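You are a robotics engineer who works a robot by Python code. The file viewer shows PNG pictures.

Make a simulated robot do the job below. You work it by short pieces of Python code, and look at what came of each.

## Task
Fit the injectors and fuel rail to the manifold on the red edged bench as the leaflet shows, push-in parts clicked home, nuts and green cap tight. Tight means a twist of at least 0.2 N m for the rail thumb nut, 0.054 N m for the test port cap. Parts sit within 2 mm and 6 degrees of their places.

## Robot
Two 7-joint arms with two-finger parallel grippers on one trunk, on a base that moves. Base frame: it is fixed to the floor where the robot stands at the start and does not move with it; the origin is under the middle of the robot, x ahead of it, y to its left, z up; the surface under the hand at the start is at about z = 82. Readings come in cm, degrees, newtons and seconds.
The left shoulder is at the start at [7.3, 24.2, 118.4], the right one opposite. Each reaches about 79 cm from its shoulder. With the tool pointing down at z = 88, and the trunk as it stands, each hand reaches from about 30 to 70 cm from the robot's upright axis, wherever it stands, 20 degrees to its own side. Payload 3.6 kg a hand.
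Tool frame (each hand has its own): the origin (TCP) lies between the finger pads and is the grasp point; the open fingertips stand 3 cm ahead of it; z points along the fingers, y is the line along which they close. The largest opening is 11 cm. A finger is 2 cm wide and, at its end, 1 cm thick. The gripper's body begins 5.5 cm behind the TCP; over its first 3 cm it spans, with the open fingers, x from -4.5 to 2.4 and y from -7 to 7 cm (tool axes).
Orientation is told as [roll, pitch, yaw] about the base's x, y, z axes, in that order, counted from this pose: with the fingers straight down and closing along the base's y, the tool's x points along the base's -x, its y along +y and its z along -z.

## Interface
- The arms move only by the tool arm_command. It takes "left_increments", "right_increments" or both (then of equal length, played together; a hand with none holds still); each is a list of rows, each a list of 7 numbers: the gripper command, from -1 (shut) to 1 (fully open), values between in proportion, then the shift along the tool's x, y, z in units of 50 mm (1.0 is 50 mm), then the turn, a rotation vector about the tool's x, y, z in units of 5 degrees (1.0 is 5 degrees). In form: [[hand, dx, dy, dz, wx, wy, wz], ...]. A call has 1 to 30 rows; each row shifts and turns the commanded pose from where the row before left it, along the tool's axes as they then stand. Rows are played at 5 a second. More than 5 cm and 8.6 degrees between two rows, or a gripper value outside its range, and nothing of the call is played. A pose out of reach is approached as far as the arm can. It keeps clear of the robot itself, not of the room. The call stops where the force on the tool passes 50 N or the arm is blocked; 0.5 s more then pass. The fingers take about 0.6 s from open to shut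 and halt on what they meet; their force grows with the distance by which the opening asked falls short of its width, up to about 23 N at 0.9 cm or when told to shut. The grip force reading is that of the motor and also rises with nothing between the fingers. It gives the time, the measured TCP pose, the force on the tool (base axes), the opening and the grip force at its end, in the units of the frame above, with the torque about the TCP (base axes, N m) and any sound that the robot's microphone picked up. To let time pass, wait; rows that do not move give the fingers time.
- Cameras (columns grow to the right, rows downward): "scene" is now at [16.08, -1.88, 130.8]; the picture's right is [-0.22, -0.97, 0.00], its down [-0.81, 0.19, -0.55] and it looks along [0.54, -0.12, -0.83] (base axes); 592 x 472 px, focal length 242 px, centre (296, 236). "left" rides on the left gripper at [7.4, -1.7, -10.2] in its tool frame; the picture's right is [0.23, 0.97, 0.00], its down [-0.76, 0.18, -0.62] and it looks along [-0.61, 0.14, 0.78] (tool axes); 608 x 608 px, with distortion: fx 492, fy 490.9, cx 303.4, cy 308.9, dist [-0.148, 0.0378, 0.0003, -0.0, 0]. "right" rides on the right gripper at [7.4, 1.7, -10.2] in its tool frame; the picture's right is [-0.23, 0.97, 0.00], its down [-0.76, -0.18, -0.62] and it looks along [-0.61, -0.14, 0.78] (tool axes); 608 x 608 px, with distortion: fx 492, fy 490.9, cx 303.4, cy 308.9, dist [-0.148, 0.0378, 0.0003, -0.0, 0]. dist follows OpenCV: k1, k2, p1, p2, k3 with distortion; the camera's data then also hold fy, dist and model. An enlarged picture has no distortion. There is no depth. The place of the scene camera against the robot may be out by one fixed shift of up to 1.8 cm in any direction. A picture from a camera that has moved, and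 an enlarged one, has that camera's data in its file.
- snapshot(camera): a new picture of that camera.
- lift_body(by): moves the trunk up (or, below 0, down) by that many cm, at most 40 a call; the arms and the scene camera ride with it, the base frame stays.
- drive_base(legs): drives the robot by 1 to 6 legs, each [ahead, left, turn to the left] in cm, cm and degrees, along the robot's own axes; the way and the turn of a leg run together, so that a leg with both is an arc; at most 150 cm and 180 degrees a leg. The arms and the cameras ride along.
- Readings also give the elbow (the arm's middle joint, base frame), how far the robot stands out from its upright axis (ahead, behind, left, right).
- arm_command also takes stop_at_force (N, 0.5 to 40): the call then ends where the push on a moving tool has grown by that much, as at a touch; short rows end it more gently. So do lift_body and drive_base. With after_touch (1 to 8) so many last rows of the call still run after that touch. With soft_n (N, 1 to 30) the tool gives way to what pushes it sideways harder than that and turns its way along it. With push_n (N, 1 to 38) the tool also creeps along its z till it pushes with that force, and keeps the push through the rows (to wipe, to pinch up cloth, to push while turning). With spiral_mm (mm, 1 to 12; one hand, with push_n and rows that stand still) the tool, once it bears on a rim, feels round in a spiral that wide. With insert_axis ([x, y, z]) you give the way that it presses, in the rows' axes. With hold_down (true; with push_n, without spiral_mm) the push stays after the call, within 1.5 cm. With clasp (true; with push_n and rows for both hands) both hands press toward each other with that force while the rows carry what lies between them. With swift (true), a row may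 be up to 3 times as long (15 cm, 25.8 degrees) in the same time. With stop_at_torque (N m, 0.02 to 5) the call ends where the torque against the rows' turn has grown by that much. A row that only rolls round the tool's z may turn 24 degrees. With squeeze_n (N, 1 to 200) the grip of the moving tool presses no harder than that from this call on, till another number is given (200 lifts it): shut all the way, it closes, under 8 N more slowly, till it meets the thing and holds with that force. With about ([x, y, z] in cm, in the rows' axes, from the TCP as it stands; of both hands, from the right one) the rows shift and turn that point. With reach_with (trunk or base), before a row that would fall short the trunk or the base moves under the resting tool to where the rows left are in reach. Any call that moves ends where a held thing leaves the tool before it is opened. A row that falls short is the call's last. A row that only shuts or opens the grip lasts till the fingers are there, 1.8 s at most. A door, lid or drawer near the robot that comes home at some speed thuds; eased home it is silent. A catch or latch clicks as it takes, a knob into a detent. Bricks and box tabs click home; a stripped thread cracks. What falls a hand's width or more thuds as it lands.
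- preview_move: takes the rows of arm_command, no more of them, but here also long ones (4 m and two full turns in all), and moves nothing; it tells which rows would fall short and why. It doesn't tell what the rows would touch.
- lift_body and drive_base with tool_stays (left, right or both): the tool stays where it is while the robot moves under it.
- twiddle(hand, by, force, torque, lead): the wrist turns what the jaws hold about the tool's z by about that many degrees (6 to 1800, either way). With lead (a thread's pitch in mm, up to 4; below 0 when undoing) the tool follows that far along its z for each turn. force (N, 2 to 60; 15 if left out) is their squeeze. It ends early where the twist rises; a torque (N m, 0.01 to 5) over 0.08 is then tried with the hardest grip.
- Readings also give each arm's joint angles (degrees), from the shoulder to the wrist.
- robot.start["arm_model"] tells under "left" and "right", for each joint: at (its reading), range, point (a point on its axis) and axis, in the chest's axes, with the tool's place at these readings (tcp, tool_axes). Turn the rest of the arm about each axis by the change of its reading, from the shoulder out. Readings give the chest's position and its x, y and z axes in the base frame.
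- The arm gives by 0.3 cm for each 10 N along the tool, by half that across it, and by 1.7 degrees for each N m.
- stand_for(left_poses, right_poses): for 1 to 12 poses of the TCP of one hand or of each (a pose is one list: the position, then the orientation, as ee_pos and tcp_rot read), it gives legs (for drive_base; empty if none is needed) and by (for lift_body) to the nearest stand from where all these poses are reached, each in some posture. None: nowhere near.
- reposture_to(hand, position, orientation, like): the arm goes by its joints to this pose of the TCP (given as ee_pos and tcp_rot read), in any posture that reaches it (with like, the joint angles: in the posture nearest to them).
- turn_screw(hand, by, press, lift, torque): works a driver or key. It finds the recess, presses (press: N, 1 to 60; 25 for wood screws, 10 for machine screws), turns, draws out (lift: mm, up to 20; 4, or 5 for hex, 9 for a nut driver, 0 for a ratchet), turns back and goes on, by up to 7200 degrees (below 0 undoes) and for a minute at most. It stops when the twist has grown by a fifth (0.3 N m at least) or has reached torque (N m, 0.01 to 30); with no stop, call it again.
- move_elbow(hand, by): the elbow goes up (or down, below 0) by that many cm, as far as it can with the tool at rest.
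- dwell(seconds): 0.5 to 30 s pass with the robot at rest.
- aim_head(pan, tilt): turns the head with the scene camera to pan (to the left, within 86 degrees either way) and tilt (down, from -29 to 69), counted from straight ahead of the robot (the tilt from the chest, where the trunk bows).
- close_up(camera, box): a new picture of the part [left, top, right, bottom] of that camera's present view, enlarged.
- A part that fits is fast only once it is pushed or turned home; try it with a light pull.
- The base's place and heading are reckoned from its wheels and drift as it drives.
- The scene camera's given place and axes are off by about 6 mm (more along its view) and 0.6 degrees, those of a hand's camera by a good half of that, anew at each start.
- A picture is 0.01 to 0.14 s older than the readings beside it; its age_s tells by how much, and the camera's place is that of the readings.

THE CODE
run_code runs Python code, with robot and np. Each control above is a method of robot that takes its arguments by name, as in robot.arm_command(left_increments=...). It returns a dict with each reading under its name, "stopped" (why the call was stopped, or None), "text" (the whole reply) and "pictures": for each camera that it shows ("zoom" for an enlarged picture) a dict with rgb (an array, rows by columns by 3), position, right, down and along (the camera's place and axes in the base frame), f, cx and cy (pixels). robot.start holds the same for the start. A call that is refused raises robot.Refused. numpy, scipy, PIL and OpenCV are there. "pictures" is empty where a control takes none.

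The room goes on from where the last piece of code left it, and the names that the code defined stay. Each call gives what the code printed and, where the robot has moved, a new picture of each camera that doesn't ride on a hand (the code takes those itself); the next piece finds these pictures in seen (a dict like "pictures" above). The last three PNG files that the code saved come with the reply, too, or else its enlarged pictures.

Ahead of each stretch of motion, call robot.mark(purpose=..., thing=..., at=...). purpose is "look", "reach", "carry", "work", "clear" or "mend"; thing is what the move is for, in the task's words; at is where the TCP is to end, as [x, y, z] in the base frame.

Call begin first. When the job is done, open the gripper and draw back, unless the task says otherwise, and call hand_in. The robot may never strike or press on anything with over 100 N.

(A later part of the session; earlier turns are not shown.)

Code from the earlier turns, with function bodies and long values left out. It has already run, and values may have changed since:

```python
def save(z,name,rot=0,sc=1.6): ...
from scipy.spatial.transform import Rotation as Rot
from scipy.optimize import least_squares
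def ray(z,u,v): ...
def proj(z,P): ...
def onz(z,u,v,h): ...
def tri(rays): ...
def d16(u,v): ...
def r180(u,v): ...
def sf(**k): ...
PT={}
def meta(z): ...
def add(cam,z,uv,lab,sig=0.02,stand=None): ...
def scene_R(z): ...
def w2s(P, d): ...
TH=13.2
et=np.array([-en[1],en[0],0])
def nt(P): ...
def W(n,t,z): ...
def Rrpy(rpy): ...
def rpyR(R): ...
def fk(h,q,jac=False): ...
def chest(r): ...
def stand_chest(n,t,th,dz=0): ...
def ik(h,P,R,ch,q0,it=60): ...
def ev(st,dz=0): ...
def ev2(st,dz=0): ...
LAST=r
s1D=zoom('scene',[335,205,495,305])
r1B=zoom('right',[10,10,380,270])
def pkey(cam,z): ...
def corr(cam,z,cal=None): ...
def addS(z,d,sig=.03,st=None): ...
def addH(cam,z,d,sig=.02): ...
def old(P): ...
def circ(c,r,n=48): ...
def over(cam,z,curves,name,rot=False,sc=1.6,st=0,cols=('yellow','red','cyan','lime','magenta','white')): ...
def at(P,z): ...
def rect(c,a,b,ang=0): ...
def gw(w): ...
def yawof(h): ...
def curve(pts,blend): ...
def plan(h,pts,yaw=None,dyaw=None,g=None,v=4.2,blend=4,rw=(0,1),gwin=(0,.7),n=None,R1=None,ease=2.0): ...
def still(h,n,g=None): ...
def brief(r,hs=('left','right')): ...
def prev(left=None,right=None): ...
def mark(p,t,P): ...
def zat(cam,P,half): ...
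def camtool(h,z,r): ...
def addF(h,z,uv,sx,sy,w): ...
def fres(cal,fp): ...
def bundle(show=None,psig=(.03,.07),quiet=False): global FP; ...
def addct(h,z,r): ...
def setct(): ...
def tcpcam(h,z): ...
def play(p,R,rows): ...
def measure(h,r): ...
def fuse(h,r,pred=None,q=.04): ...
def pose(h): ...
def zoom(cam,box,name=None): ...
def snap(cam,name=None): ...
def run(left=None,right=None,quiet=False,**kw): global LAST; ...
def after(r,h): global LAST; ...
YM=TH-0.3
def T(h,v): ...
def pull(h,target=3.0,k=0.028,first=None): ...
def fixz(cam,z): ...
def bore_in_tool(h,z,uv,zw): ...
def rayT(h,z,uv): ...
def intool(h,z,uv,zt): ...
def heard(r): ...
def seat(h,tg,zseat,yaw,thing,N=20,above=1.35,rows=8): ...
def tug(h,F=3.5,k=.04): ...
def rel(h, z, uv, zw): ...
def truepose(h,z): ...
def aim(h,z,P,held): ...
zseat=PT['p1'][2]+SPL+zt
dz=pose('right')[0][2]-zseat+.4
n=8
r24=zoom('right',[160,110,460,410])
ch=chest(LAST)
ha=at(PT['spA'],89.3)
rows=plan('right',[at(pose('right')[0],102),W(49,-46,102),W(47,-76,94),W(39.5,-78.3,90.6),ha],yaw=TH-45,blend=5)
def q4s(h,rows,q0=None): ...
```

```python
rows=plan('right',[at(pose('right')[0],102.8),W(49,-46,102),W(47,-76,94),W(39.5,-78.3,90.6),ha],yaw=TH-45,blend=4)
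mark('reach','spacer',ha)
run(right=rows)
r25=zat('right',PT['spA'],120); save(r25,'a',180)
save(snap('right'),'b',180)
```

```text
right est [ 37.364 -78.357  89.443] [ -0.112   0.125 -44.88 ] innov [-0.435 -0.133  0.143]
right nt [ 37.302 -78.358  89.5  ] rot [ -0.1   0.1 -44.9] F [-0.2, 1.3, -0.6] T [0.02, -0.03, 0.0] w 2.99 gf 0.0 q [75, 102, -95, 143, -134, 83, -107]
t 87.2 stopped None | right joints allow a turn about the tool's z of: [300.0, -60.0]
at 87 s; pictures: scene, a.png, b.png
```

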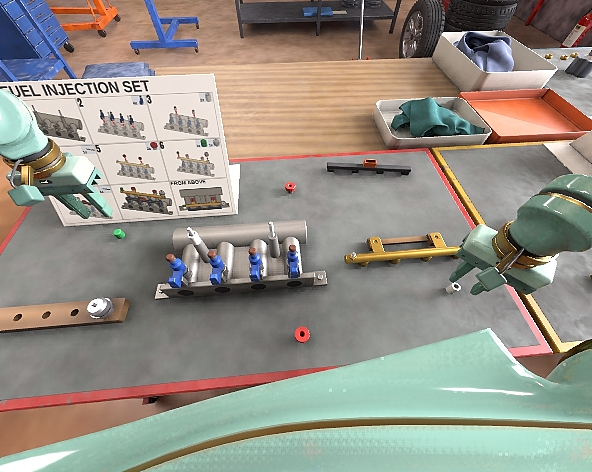

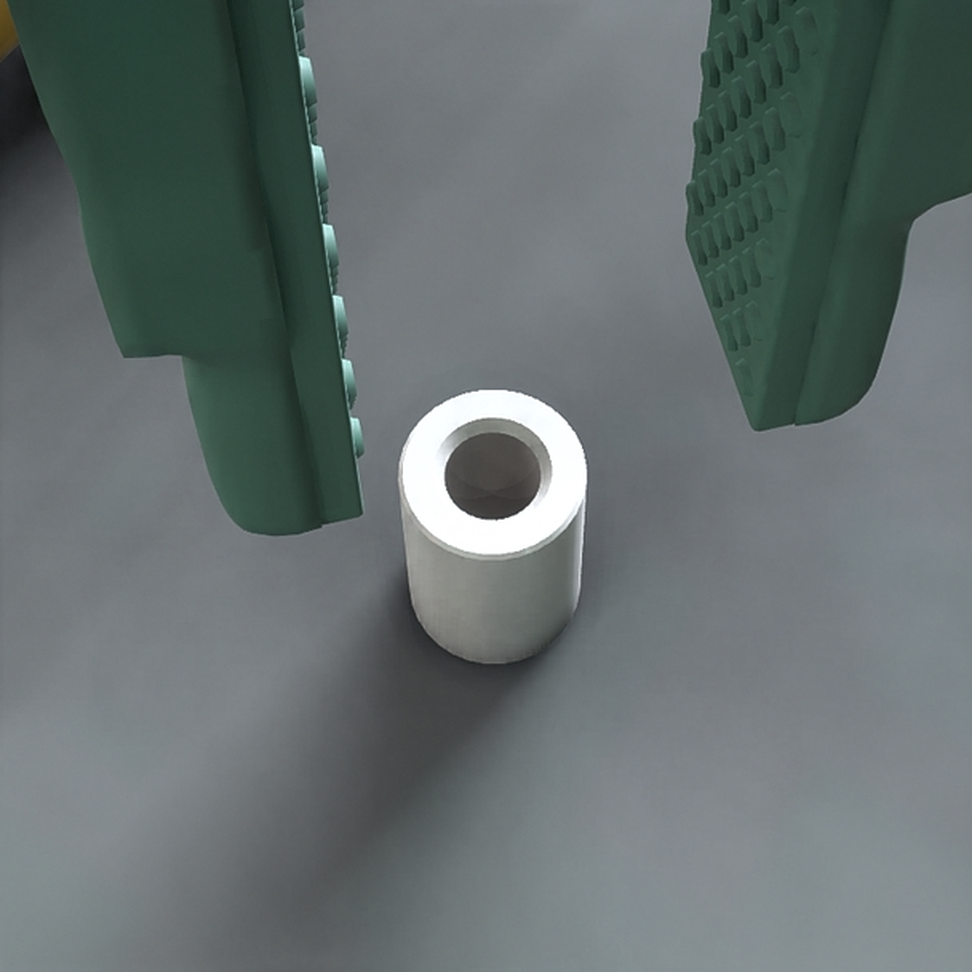

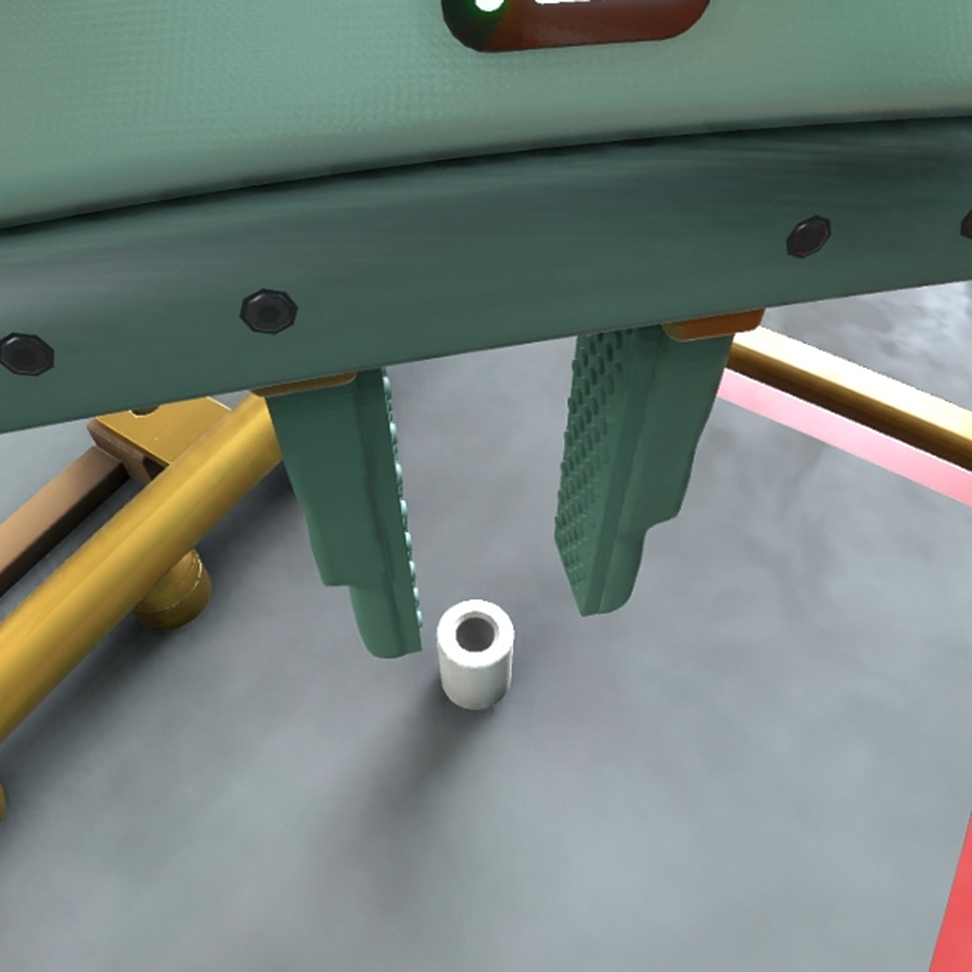

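```python
addH('right',r25,dict(spA=(492.5,471)))
gs=rel('right',r25,(492.5,471),84.22); print(nt(gs),nt(PT['spA'])); gs=at(gs,85.45)
mark('reach','spacer',gs)
run(right=plan('right',[at(gs,88),gs],yaw=TH-45,v=1.6,blend=.7,ease=1.5))
r26=zoom('right',[190,150,440,400]); save(r26,'b',180)
```

```text
[ 37.785 -78.362  84.219] [ 37.818 -78.327  84.257]
right est [ 37.915 -78.367  85.487] [ -0.126   0.119 -44.959] innov [0.195 0.038 0.056]
right nt [ 37.96  -78.358  85.48 ] rot [ -0.2   0.2 -44.9] F [-0.6, 0.4, 0.4] T [-0.01, -0.02, -0.02] w 2.99 gf 0.2 q [71, 97, -99, 138, -138, 76, -102]
t 88.5 stopped None | right joints allow a turn about the tool's z of: [280.0, -70.0]
at 89 s; pictures: scene, b.png
```

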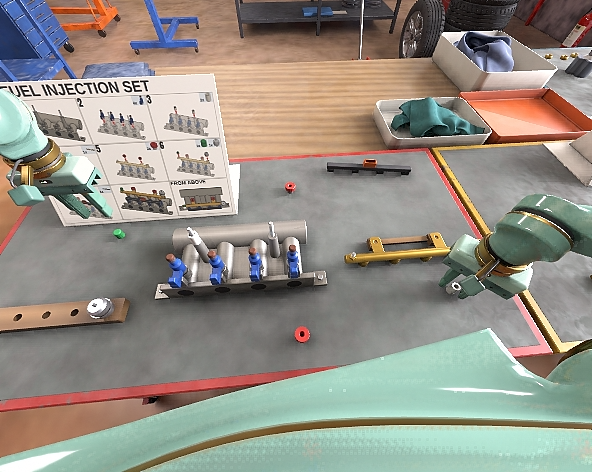

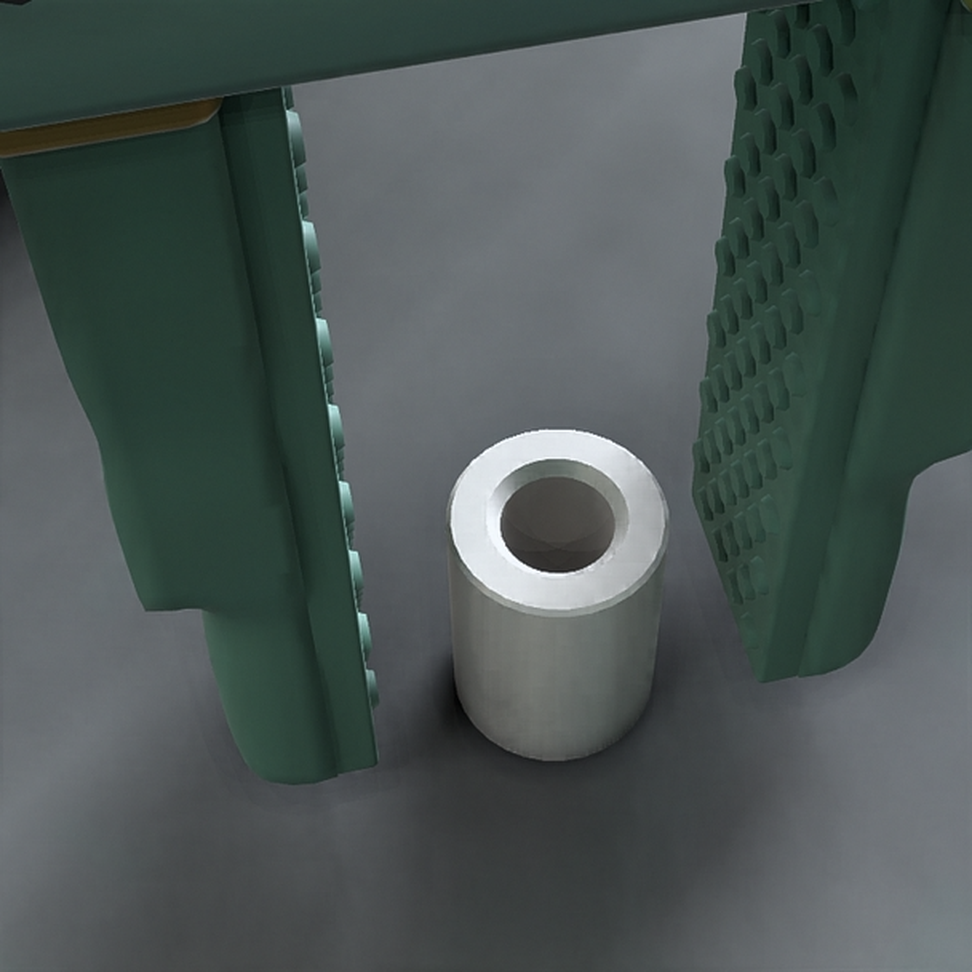

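```python
addH('right',r26,dict(spA=(558,516)))
run(right=still('right',1,-1),quiet=True); print(LAST['right_grip_width'],LAST['right_wrist_force'])
zgs=pose('right')[0][2]
hs=at(PT['s2'],101.8); mark('carry','spacer',hs)
p=pose('right')[0]
rows=plan('right',[at(p,89),W(46,-77,94),W(48.6,-50,103.5),at(hs,103.5),hs],yaw=YM-90,blend=4,ease=2.5,rw=(.2,.9)); prev(right=rows)
run(right=rows)
r27=zoom('right',[60,40,560,400]); save(r27,'b',180)
r27b=zoom('right',[200,130,400,330]); save(r27b,'a',180)
s27=zat('scene',at(PT['s1'],95),50); save(s27,'c')
```

```text
1.6 [0.1, 0.2, 0.5]
15 rows: every row is in reach
right est [ 48.756 -41.956 101.748] [  0.167   0.048 -90.451] innov [ 0.225  0.015 -0.086]
right nt [ 48.853 -41.985 101.66 ] rot [  0.3   0.  -90.5] F [0.0, 0.0, 1.1] T [0.0, -0.02, -0.05] w 1.6 gf 23.2 q [93, 20, -80, 110, -135, 124, -36]
t 92.7 stopped None | right joints allow a turn about the tool's z of: [230.0, -150.0]
at 93 s; pictures: scene, b.png, a.png, c.png
```

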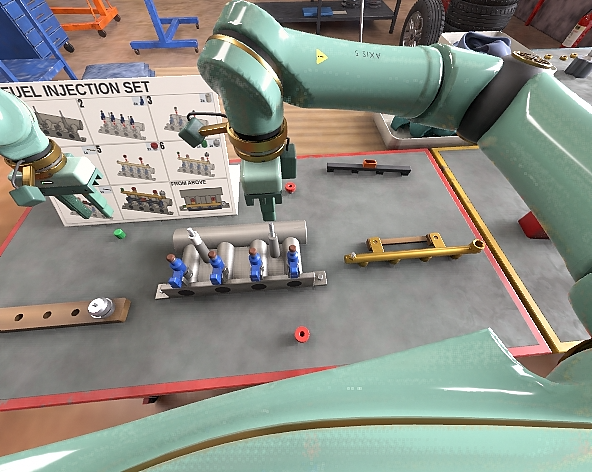

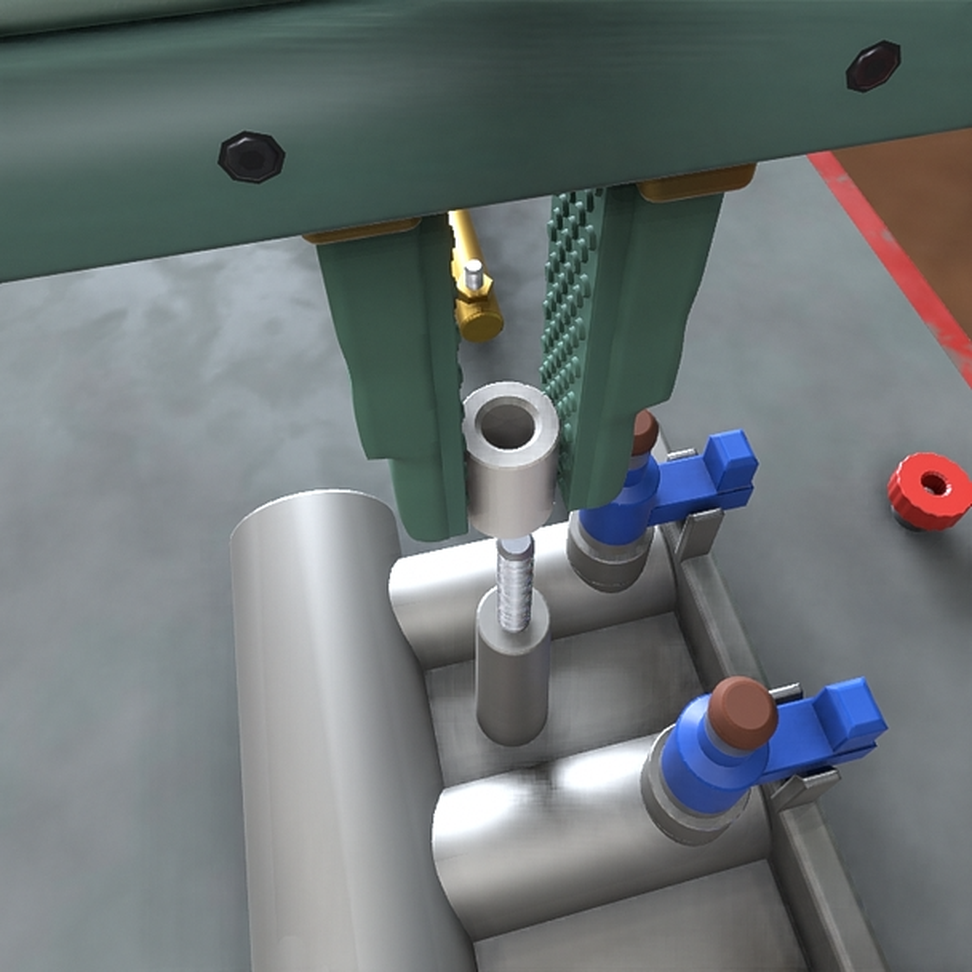

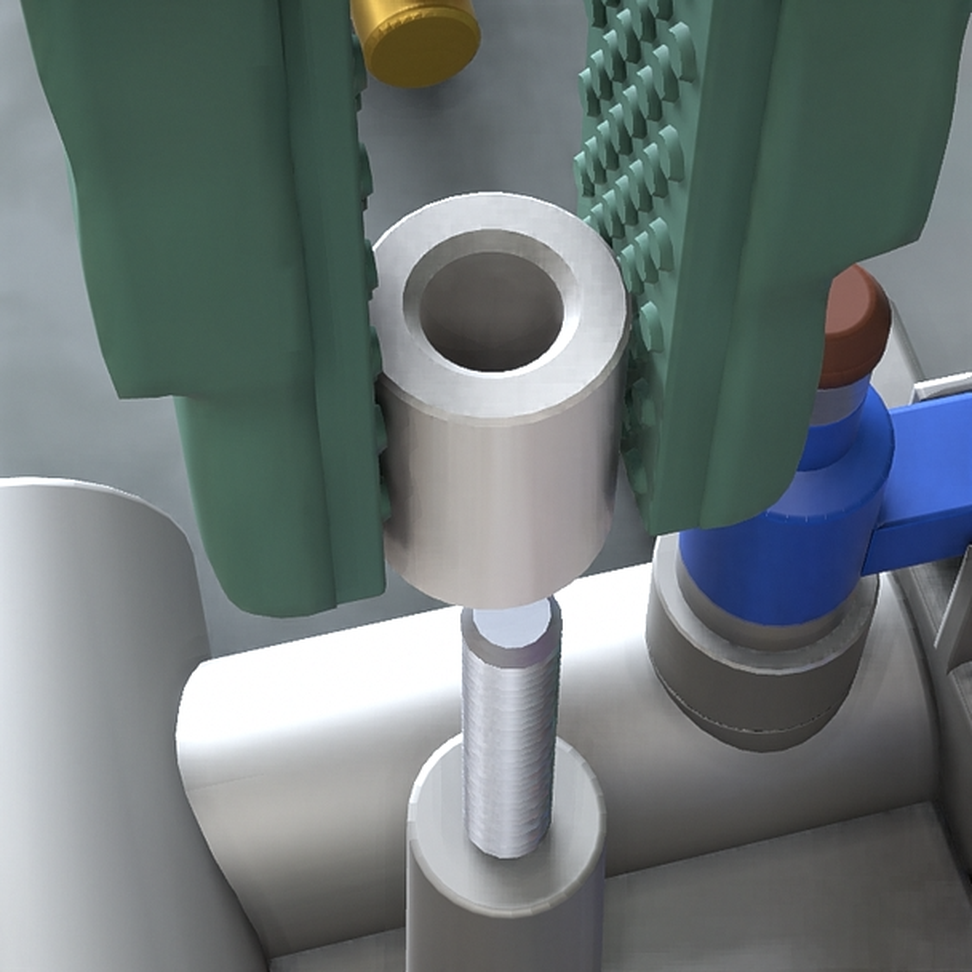

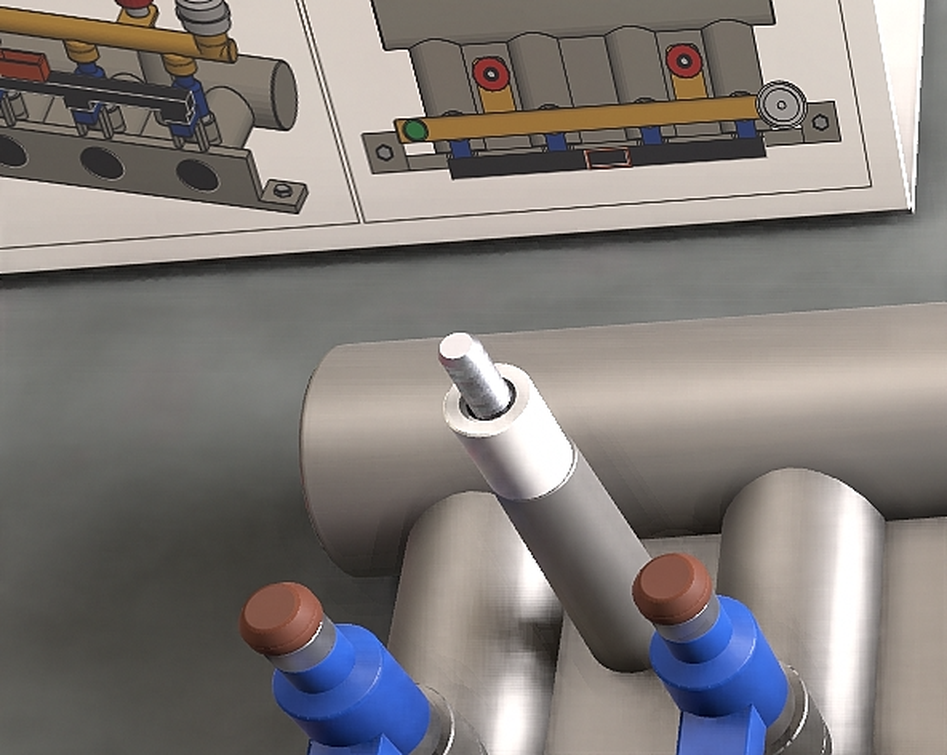

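```python
addH('right',r27b,dict(s2=(512,612),p2=(508,822)))
addH('right',r27,dict(j3=(746,709),k3=(854,705),k4=(733,446),nutA=(934,483),tp=(473,265)),.03)
bundle(['s1','s2','p2','spA','nutA','tp'],psig=(.045,.08))
zt=zgs-PT['spA'][2]; held=intool('right',r27b,(491,301),zt); print(zt,held,intool('right',r26,(558,516),zt))
tg=aim('right',r27b,PT['s2'],held+[.04,0,0])
zseat=PT['p2'][2]+2.38+zt; print(zseat)
mark('carry','spacer',at(tg,zseat))
rows=plan('right',[at(tg,100.3)],yaw=YM-90,v=.6,ease=0); n=10
rows+=[[-1,0,0,(100.3-zseat+.4)/n/5,0,0,0]]*n
r=run(right=rows,stop_at_force=8)
r28=zoom('right',[160,110,460,410]); save(r28,'a',180)
```

```text
chi2 350.3 dof 381 drift [-0.193  0.545  0.251] finger [0.965 0.092 2.983] fres 1.5
scene [ 1.075  0.779 -1.067 -0.355  0.126 -0.052] [0.043 0.071 0.082 0.067 0.052 0.05 ]
left [-0.061 -0.214  0.218  0.048 -0.112 -0.106] [0.017 0.057 0.073 0.069 0.055 0.046]
right [ 0.193 -0.091 -0.565 -0.062 -0.17   0.125] [0.02  0.057 0.075 0.068 0.063 0.053]
nutA [ 31.686 -46.044  84.219] [0.024 0.026 0.101] n 4 maxres 0.029
p2 [ 48.623 -41.942  91.924] [0.019 0.017 0.092] n 6 maxres 0.065
s1 [ 48.681 -27.551  96.068] [0.019 0.016 0.091] n 9 maxres 0.032
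s2 [ 48.612 -41.935  96.054] [0.018 0.017 0.091] n 8 maxres 0.037
spA [ 37.799 -78.329  84.254] [0.038 0.048 0.117] n 6 maxres 0.077
tp [ 46.042 -58.428  86.665] [0.03  0.028 0.101] n 5 maxres 0.051
OUT cap scene 0.096
OUT c4 scene 0.126
1.2058246487939641 [0.092 0.003 1.206] [ 0.142 -0.054  1.206]
target in tool [ 0.016 -0.223  5.672] held [0.132 0.003 1.206] truepose [ 48.811 -41.963 101.727]
95.51025508486944
right est [ 48.63  -42.076  95.468] [ -0.197   0.106 -90.473] innov None
right nt [ 48.682 -42.058  95.42 ] rot [ -0.2   0.1 -90.5] F [2.3, -0.9, 0.2] T [-0.04, -0.09, 0.0] w 1.6 gf 22.8 q [86, 21, -84, 110, -140, 117, -34]
t 96.2 stopped stopped in row 13 (right hand): the force on the tool changed by as much as was asked; the commanded pose now lies on the row's line, as far along as the tool got | right joints allow a turn about the tool's z of: [220.0, -150.0] / stopped in row 13 (right hand): the force on the tool changed by as much as was asked; the commanded pose now lies on the row's line, as far along as the tool got
at 96 s; pictures: scene, a.png
```

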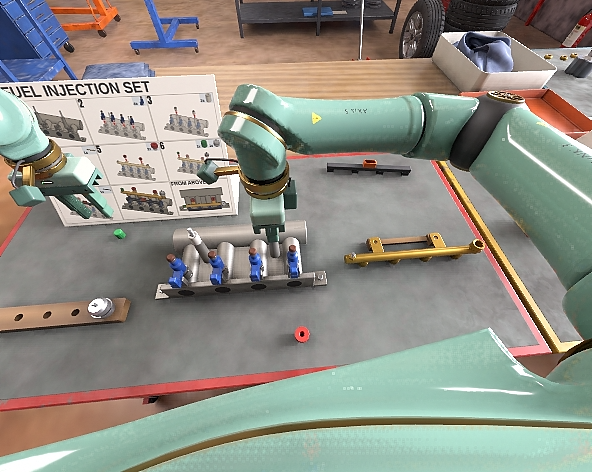

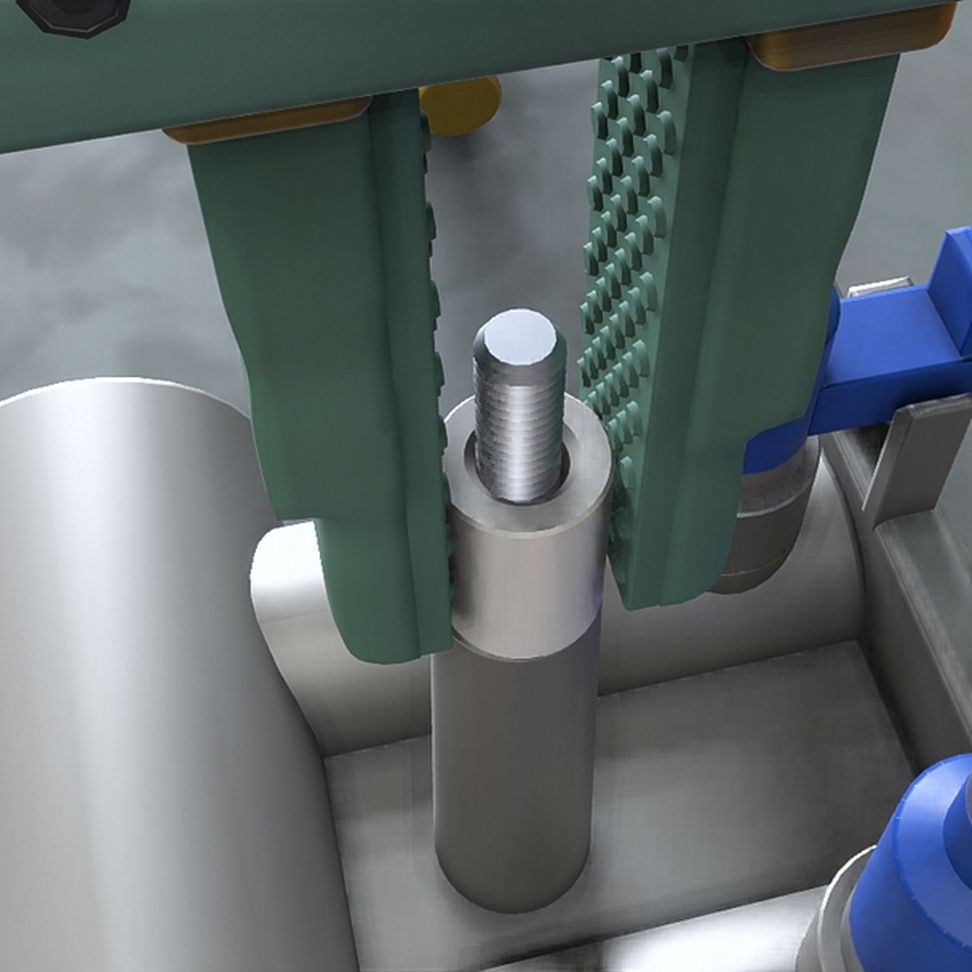

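```python
addH('right',r28,dict(s2=(520.5,337)))
s28=zoom('scene',[335,205,495,305])
mark('clear','spacer',at(PT['s2'],101))
run(right=still('right',1,gw(3.0)),quiet=True); fuse('right',LAST)
print([ (k,nt(PT[k])) for k in('h1','h2','tp','cup')])
dv=PT['cup']-PT['tp']; YR=np.degrees(np.arctan2(dv[1],dv[0]))+90; dv=PT['h2']-PT['h1']; print(YR-TH,np.degrees(np.arctan2(dv[1],dv[0]))+90-TH)
tc=(nt(PT['h1'])[1]+nt(PT['h2'])[1])/2; nc=np.interp(-tc,[-nt(PT['tp'])[1],-nt(PT['cup'])[1]],[nt(PT['tp'])[0],nt(PT['cup'])[0]]); print(nc,tc)
hr=W(nc,tc,92)
rows=plan('right',[at(pose('right')[0],102.5),W(47.5,-56,101.5),at(hr,96),hr],yaw=YR-90,g=gw(3.6),blend=4); prev(right=rows)
mark('reach','fuel rail',hr)
run(right=rows)
r29=zoom('right',[60,20,560,520]); save(r29,'a',180)
s29=zoom('scene',[335,205,495,305]); save(s29,'b')
save(s28,'c')
```

```text
[('h1', array([ 49.967, -65.081,  83.946])), ('h2', array([ 49.899, -79.512,  83.899])), ('tp', array([ 46.042, -58.428,  86.665])), ('cup', array([ 45.778, -86.038,  86.667]))]
-0.5482352221656974 -0.2703780821731492
45.90942181642733 -72.29638624758519
12 rows: every row is in reach
right est [ 45.996 -72.37   92.044] [ -0.05   -0.121 -90.42 ] innov [ 0.154 -0.08   0.067]
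right nt [ 46.03  -72.414  92.04 ] rot [ -0.1  -0.1 -90.3] F [0.1, -0.1, -0.7] T [0.0, 0.02, 0.0] w 3.52 gf 0.1 q [78, 81, -84, 133, -132, 98, -60]
t 99.7 stopped None | right joints allow a turn about the tool's z of: [230.0, -110.0]
at 100 s; pictures: scene, a.png, b.png, c.png
```

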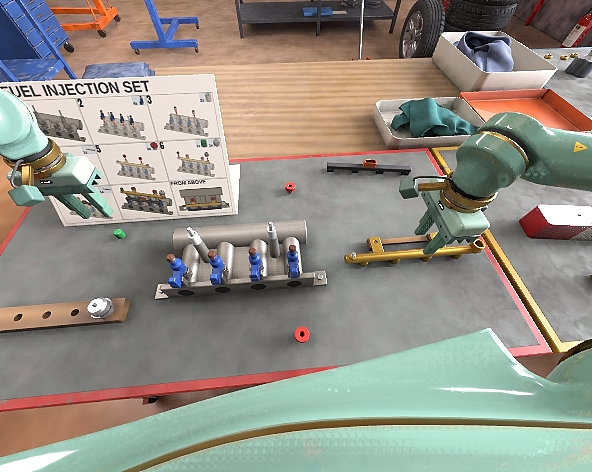

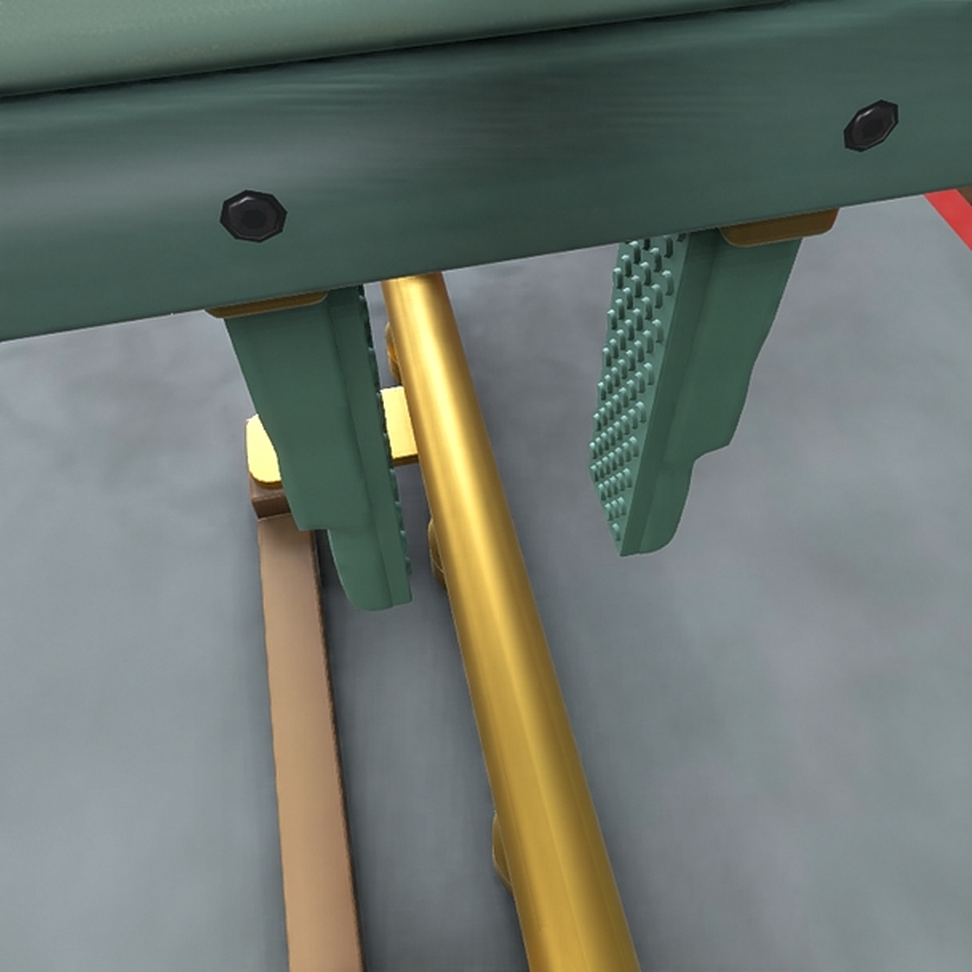

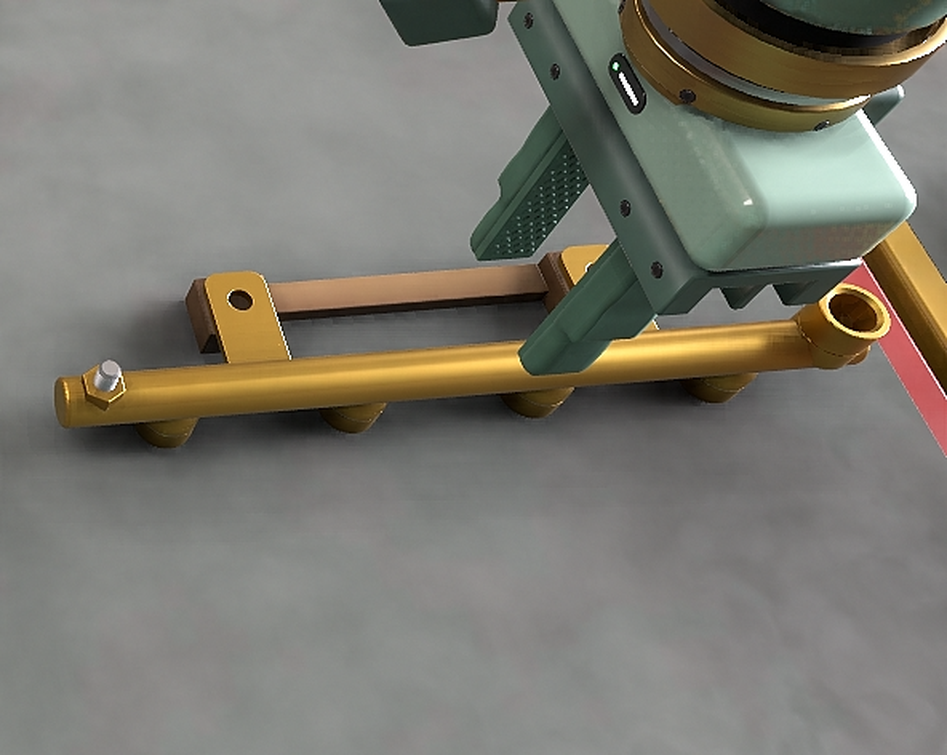

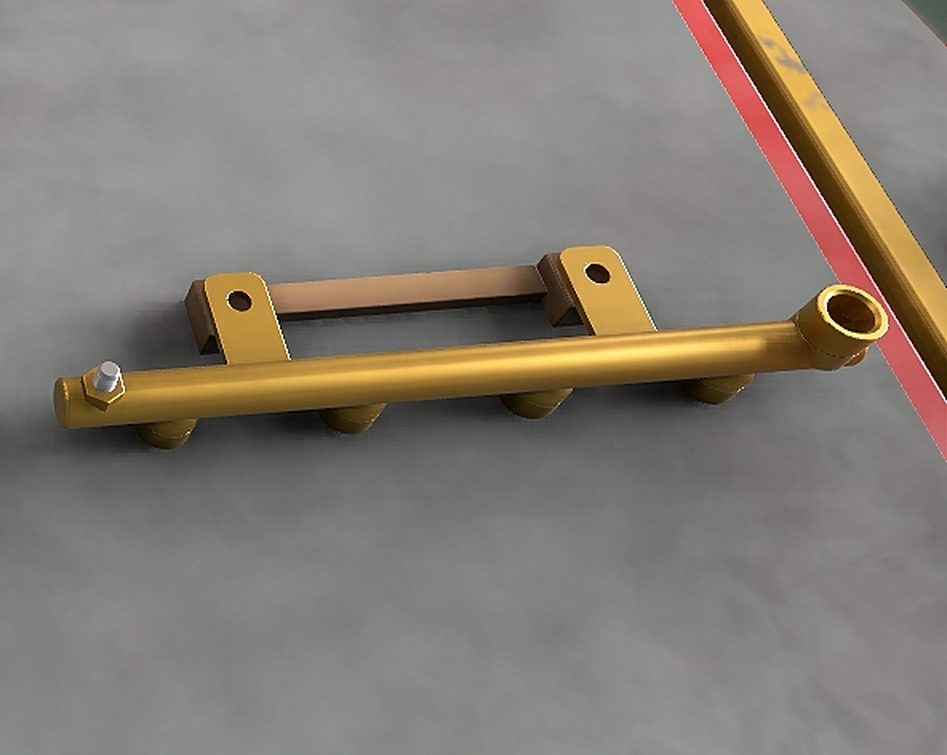

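```python
addS(s29,dict(h1=(240,299.5),tp=(108.5,367.5),cup=(854,311.5)),.04)
addS(s28,dict(h1=(239,300.5),h2=(596.5,273.5),tp=(107.5,368.5),cup=(852.5,312.5)),.04)
bundle(['h1','h2','tp','cup'],psig=(.045,.08),quiet=True)
E=[('right',r29,r180(*u)) for u in [(384,290),(445,290),(517,900),(617,900),(466,680),(560,680)]]+[('scene',s28,d16(*u)) for u in [(420,350),(420,405),(720,326),(640,388),(150,371),(260,415)]]
def tube(x): return W(x[0],-72.3,x[1]),Rot.from_euler('z',x[2],degrees=True).apply(et)
def tres(x):
    c,a=tube(x); out=[]
    for cam,z,uv in E:
        o,d=ray(corr(cam,z),*uv); n_=np.cross(a,d); out.append(abs((o-c)@n_)/np.linalg.norm(n_)-x[3])
    return out
s_=least_squares(tres,[45.9,84.6,-.3,.9]); print(s_.x,s_.fun); TUBE=s_.x
c,a=tube(TUBE)
over('right',r29,[[c-14*a,c+8*a],circ(at(c+3.6*a,81.75),1.1),circ(at(c-3.6*a,81.75),1.1)],'a',True)
over('scene',s28,[[c-14*a,c+14*a]]+[circ(at(c+k*a,81.75),1.1) for k in(-10.8,-3.6,3.6,10.8)],'b')
```

```text
chi2 352.3 dof 397 drift [-0.194  0.545  0.249] finger [0.965 0.092 2.984] fres 1.5
cup [ 45.78  -86.035  86.669] [0.062 0.077 0.134] n 5 maxres 0.046
h1 [ 49.97  -65.086  83.945] [0.041 0.032 0.109] n 6 maxres 0.042
h2 [ 49.902 -79.512  83.896] [0.06  0.058 0.13 ] n 4 maxres 0.03
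tp [ 46.046 -58.435  86.665] [0.029 0.026 0.1  ] n 7 maxres 0.055
OUT cap scene 0.096
OUT c4 scene 0.126
[45.995 83.972 -0.501  0.975] [-0.065 -0.077 -0.059 -0.068  0.004  0.034  0.032  0.065  0.075  0.072  0.015 -0.027]
at 100 s; pictures: a.png, b.png
```

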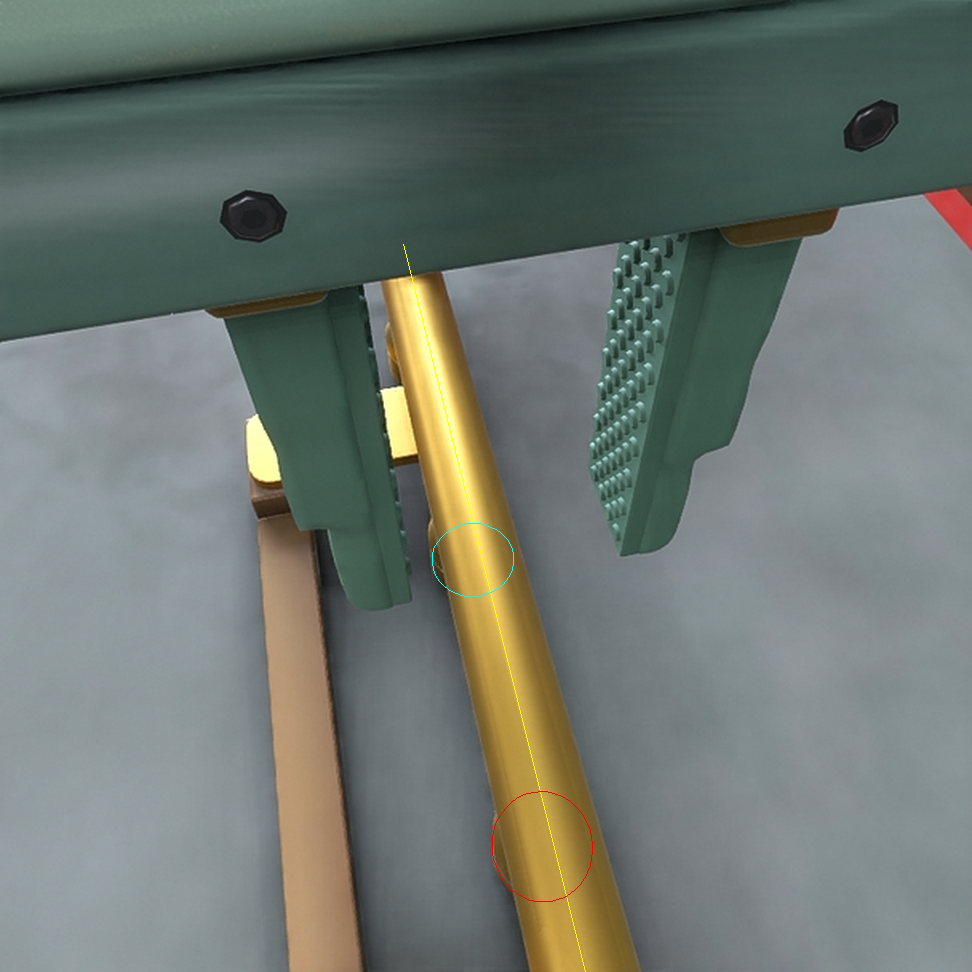

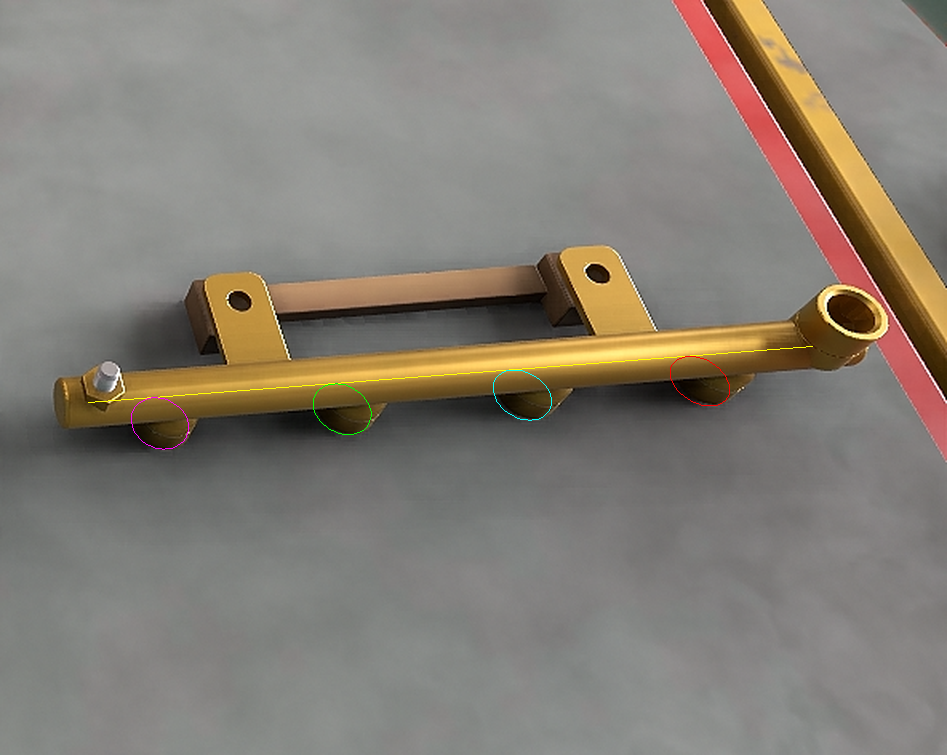

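```python
g=W(45.93,-72.35,85.9)
mark('reach','fuel rail',g)
run(right=plan('right',[at(g,90),g],yaw=TH-90.4,g=gw(3.2),v=2,blend=1))
r30=zoom('right',[110,60,510,460]); save(r30,'a',180)
run(right=still('right',1,-1))
r31=zoom('right',[110,60,510,460]); save(r31,'b',180)
s31=zoom('scene',[335,205,495,305]); save(s31,'c'); GRAIL=pose('right')
```

```text
right est [ 46.002 -72.267  85.877] [  0.199   0.145 -90.407] innov [ 0.084  0.159 -0.037]
right nt [ 46.03  -72.198  85.88 ] rot [  0.3   0.3 -90.4] F [-0.4, 0.4, 0.3] T [0.05, -0.02, -0.01] w 3.27 gf 0.0 q [70, 78, -88, 129, -137, 88, -54]
t 101.3 stopped None | right joints allow a turn about the tool's z of: [230.0, -120.0]
right est [ 46.061 -72.248  85.896] [  0.279   0.194 -90.403] innov [0.089 0.054 0.03 ]
right nt [ 46.078 -72.21   85.93 ] rot [  0.3   0.3 -90.4] F [1.2, -0.4, 1.7] T [-0.05, 0.01, -0.02] w 1.85 gf 23.2 q [70, 78, -88, 128, -137, 88, -54]
t 101.9 stopped None | right joints allow a turn about the tool's z of: [230.0, -120.0]
at 102 s; pictures: scene, a.png, b.png, c.png
```

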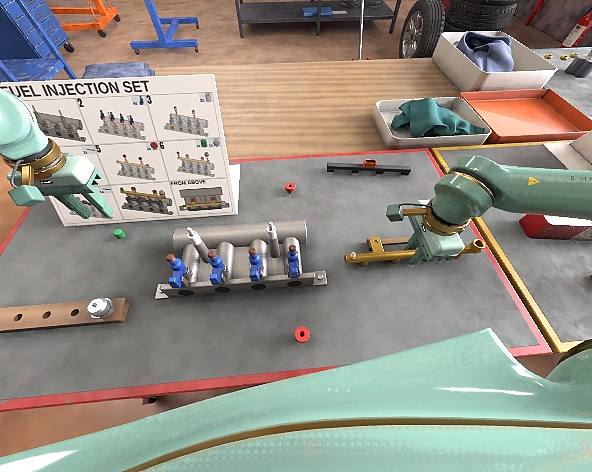

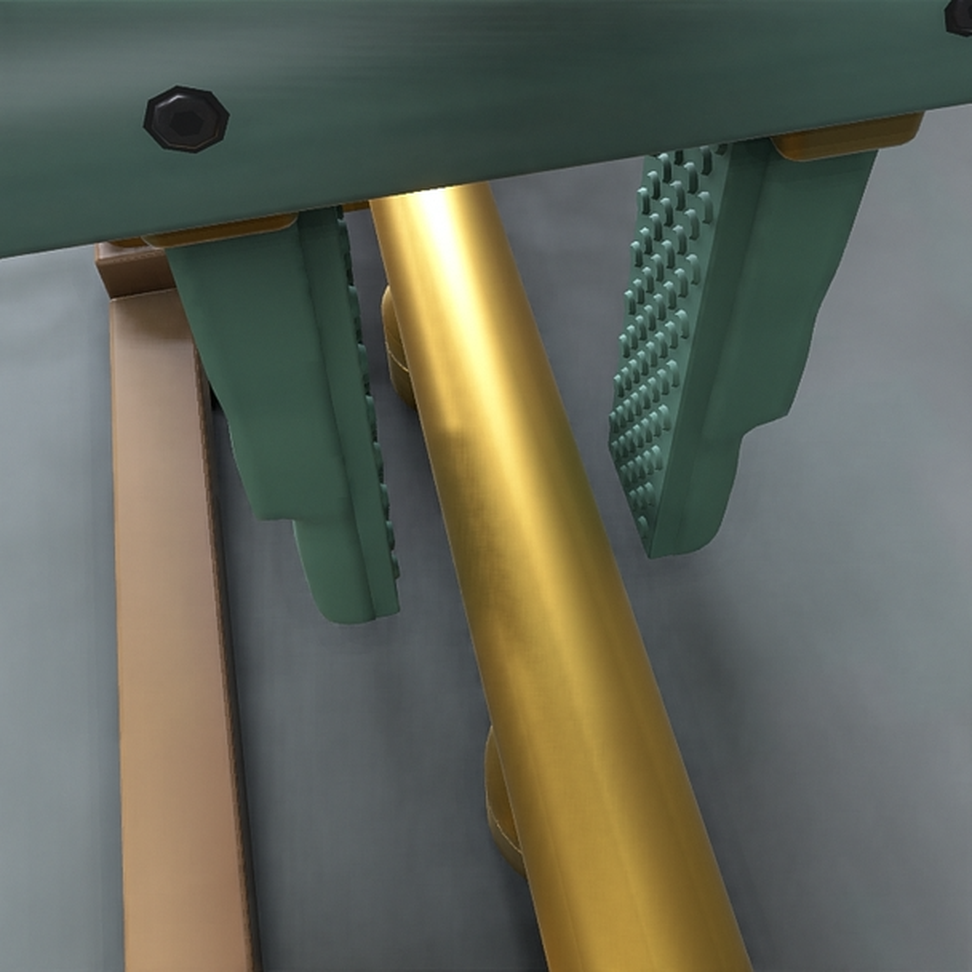

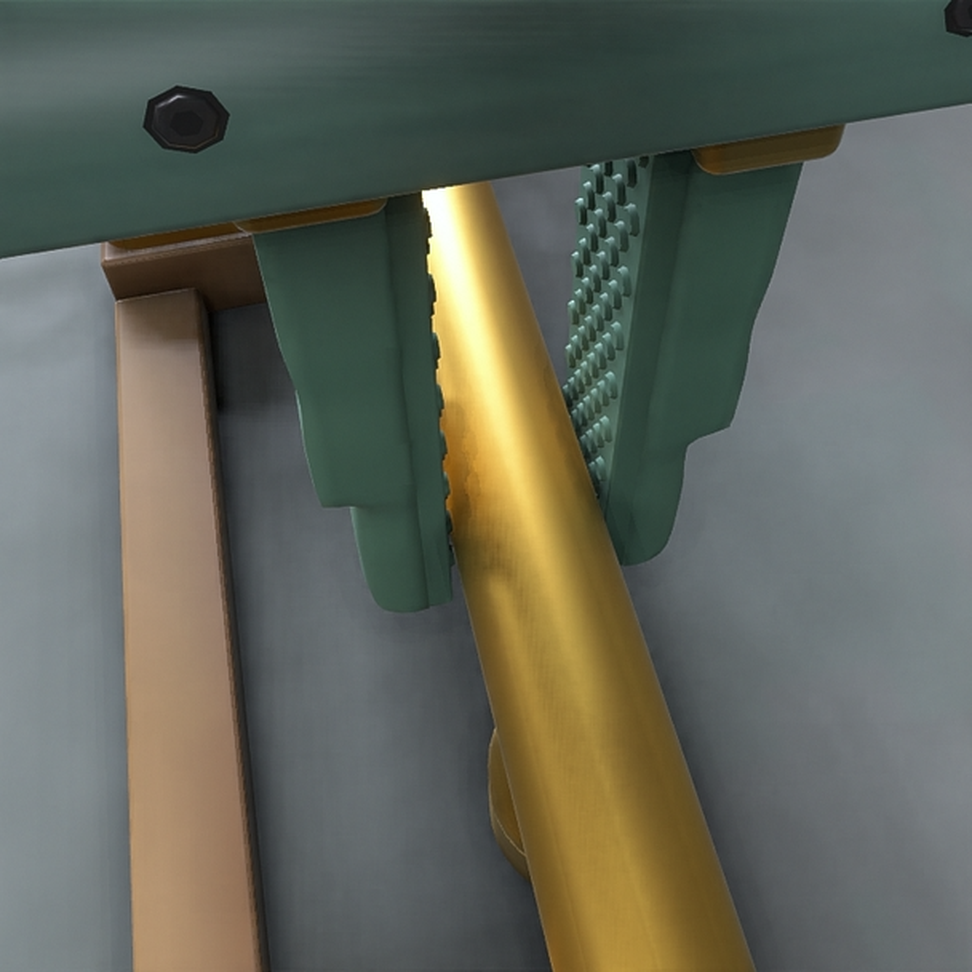

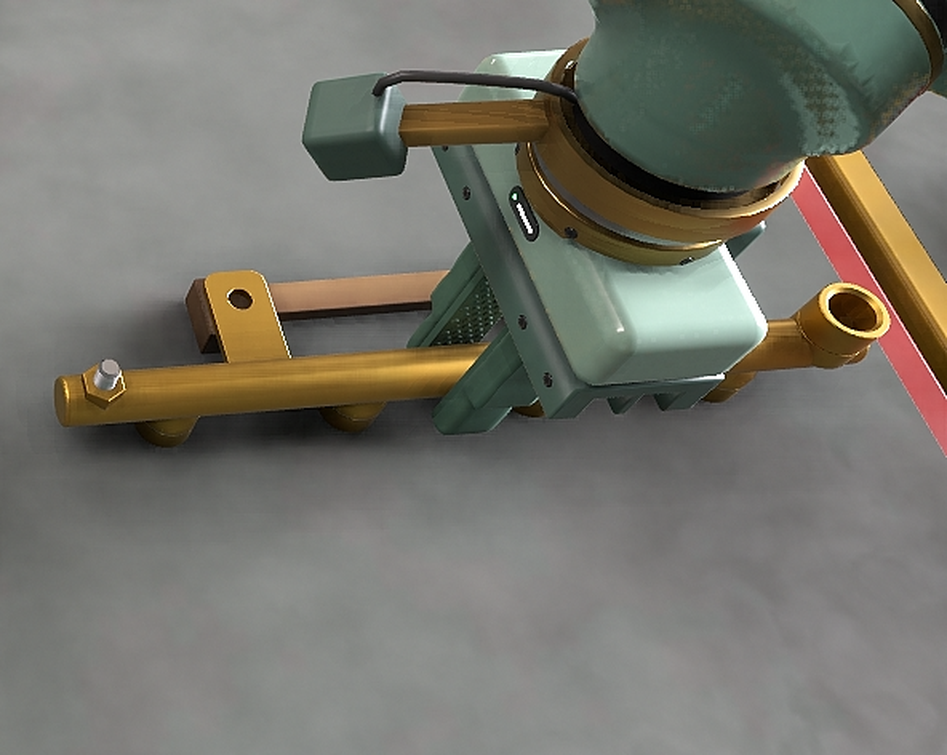

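```python
hr=W(44.65,-34.69,100.0); mark('carry','fuel rail',hr)
p,Rg=pose('right')
R1=Rot.from_euler('z',0.1,degrees=True).as_matrix()@Rg
rows=plan('right',[at(p,102),at(hr,102),hr],dyaw=0.1,R1=R1,blend=5,v=3.5,ease=3); prev(right=rows)
run(right=rows)
r32=zoom('right',[110,60,510,460]); save(r32,'a',180)
s32=zoom('scene',[130,190,330,320]); save(s32,'b')
```

```text
19 rows: every row is in reach
right est [ 44.676 -34.761 100.089] [  0.308   0.252 -90.372] innov None
right nt [ 44.623 -34.799 100.09 ] rot [  0.3   0.3 -90.4] F [-0.4, -0.7, -4.0] T [0.07, 0.05, -0.02] w 1.85 gf 23.0 q [91, 7, -82, 105, -138, 122, -27]
t 106.6 stopped None | right joints allow a turn about the tool's z of: [210.0, -160.0]
at 107 s; pictures: scene, a.png, b.png
```

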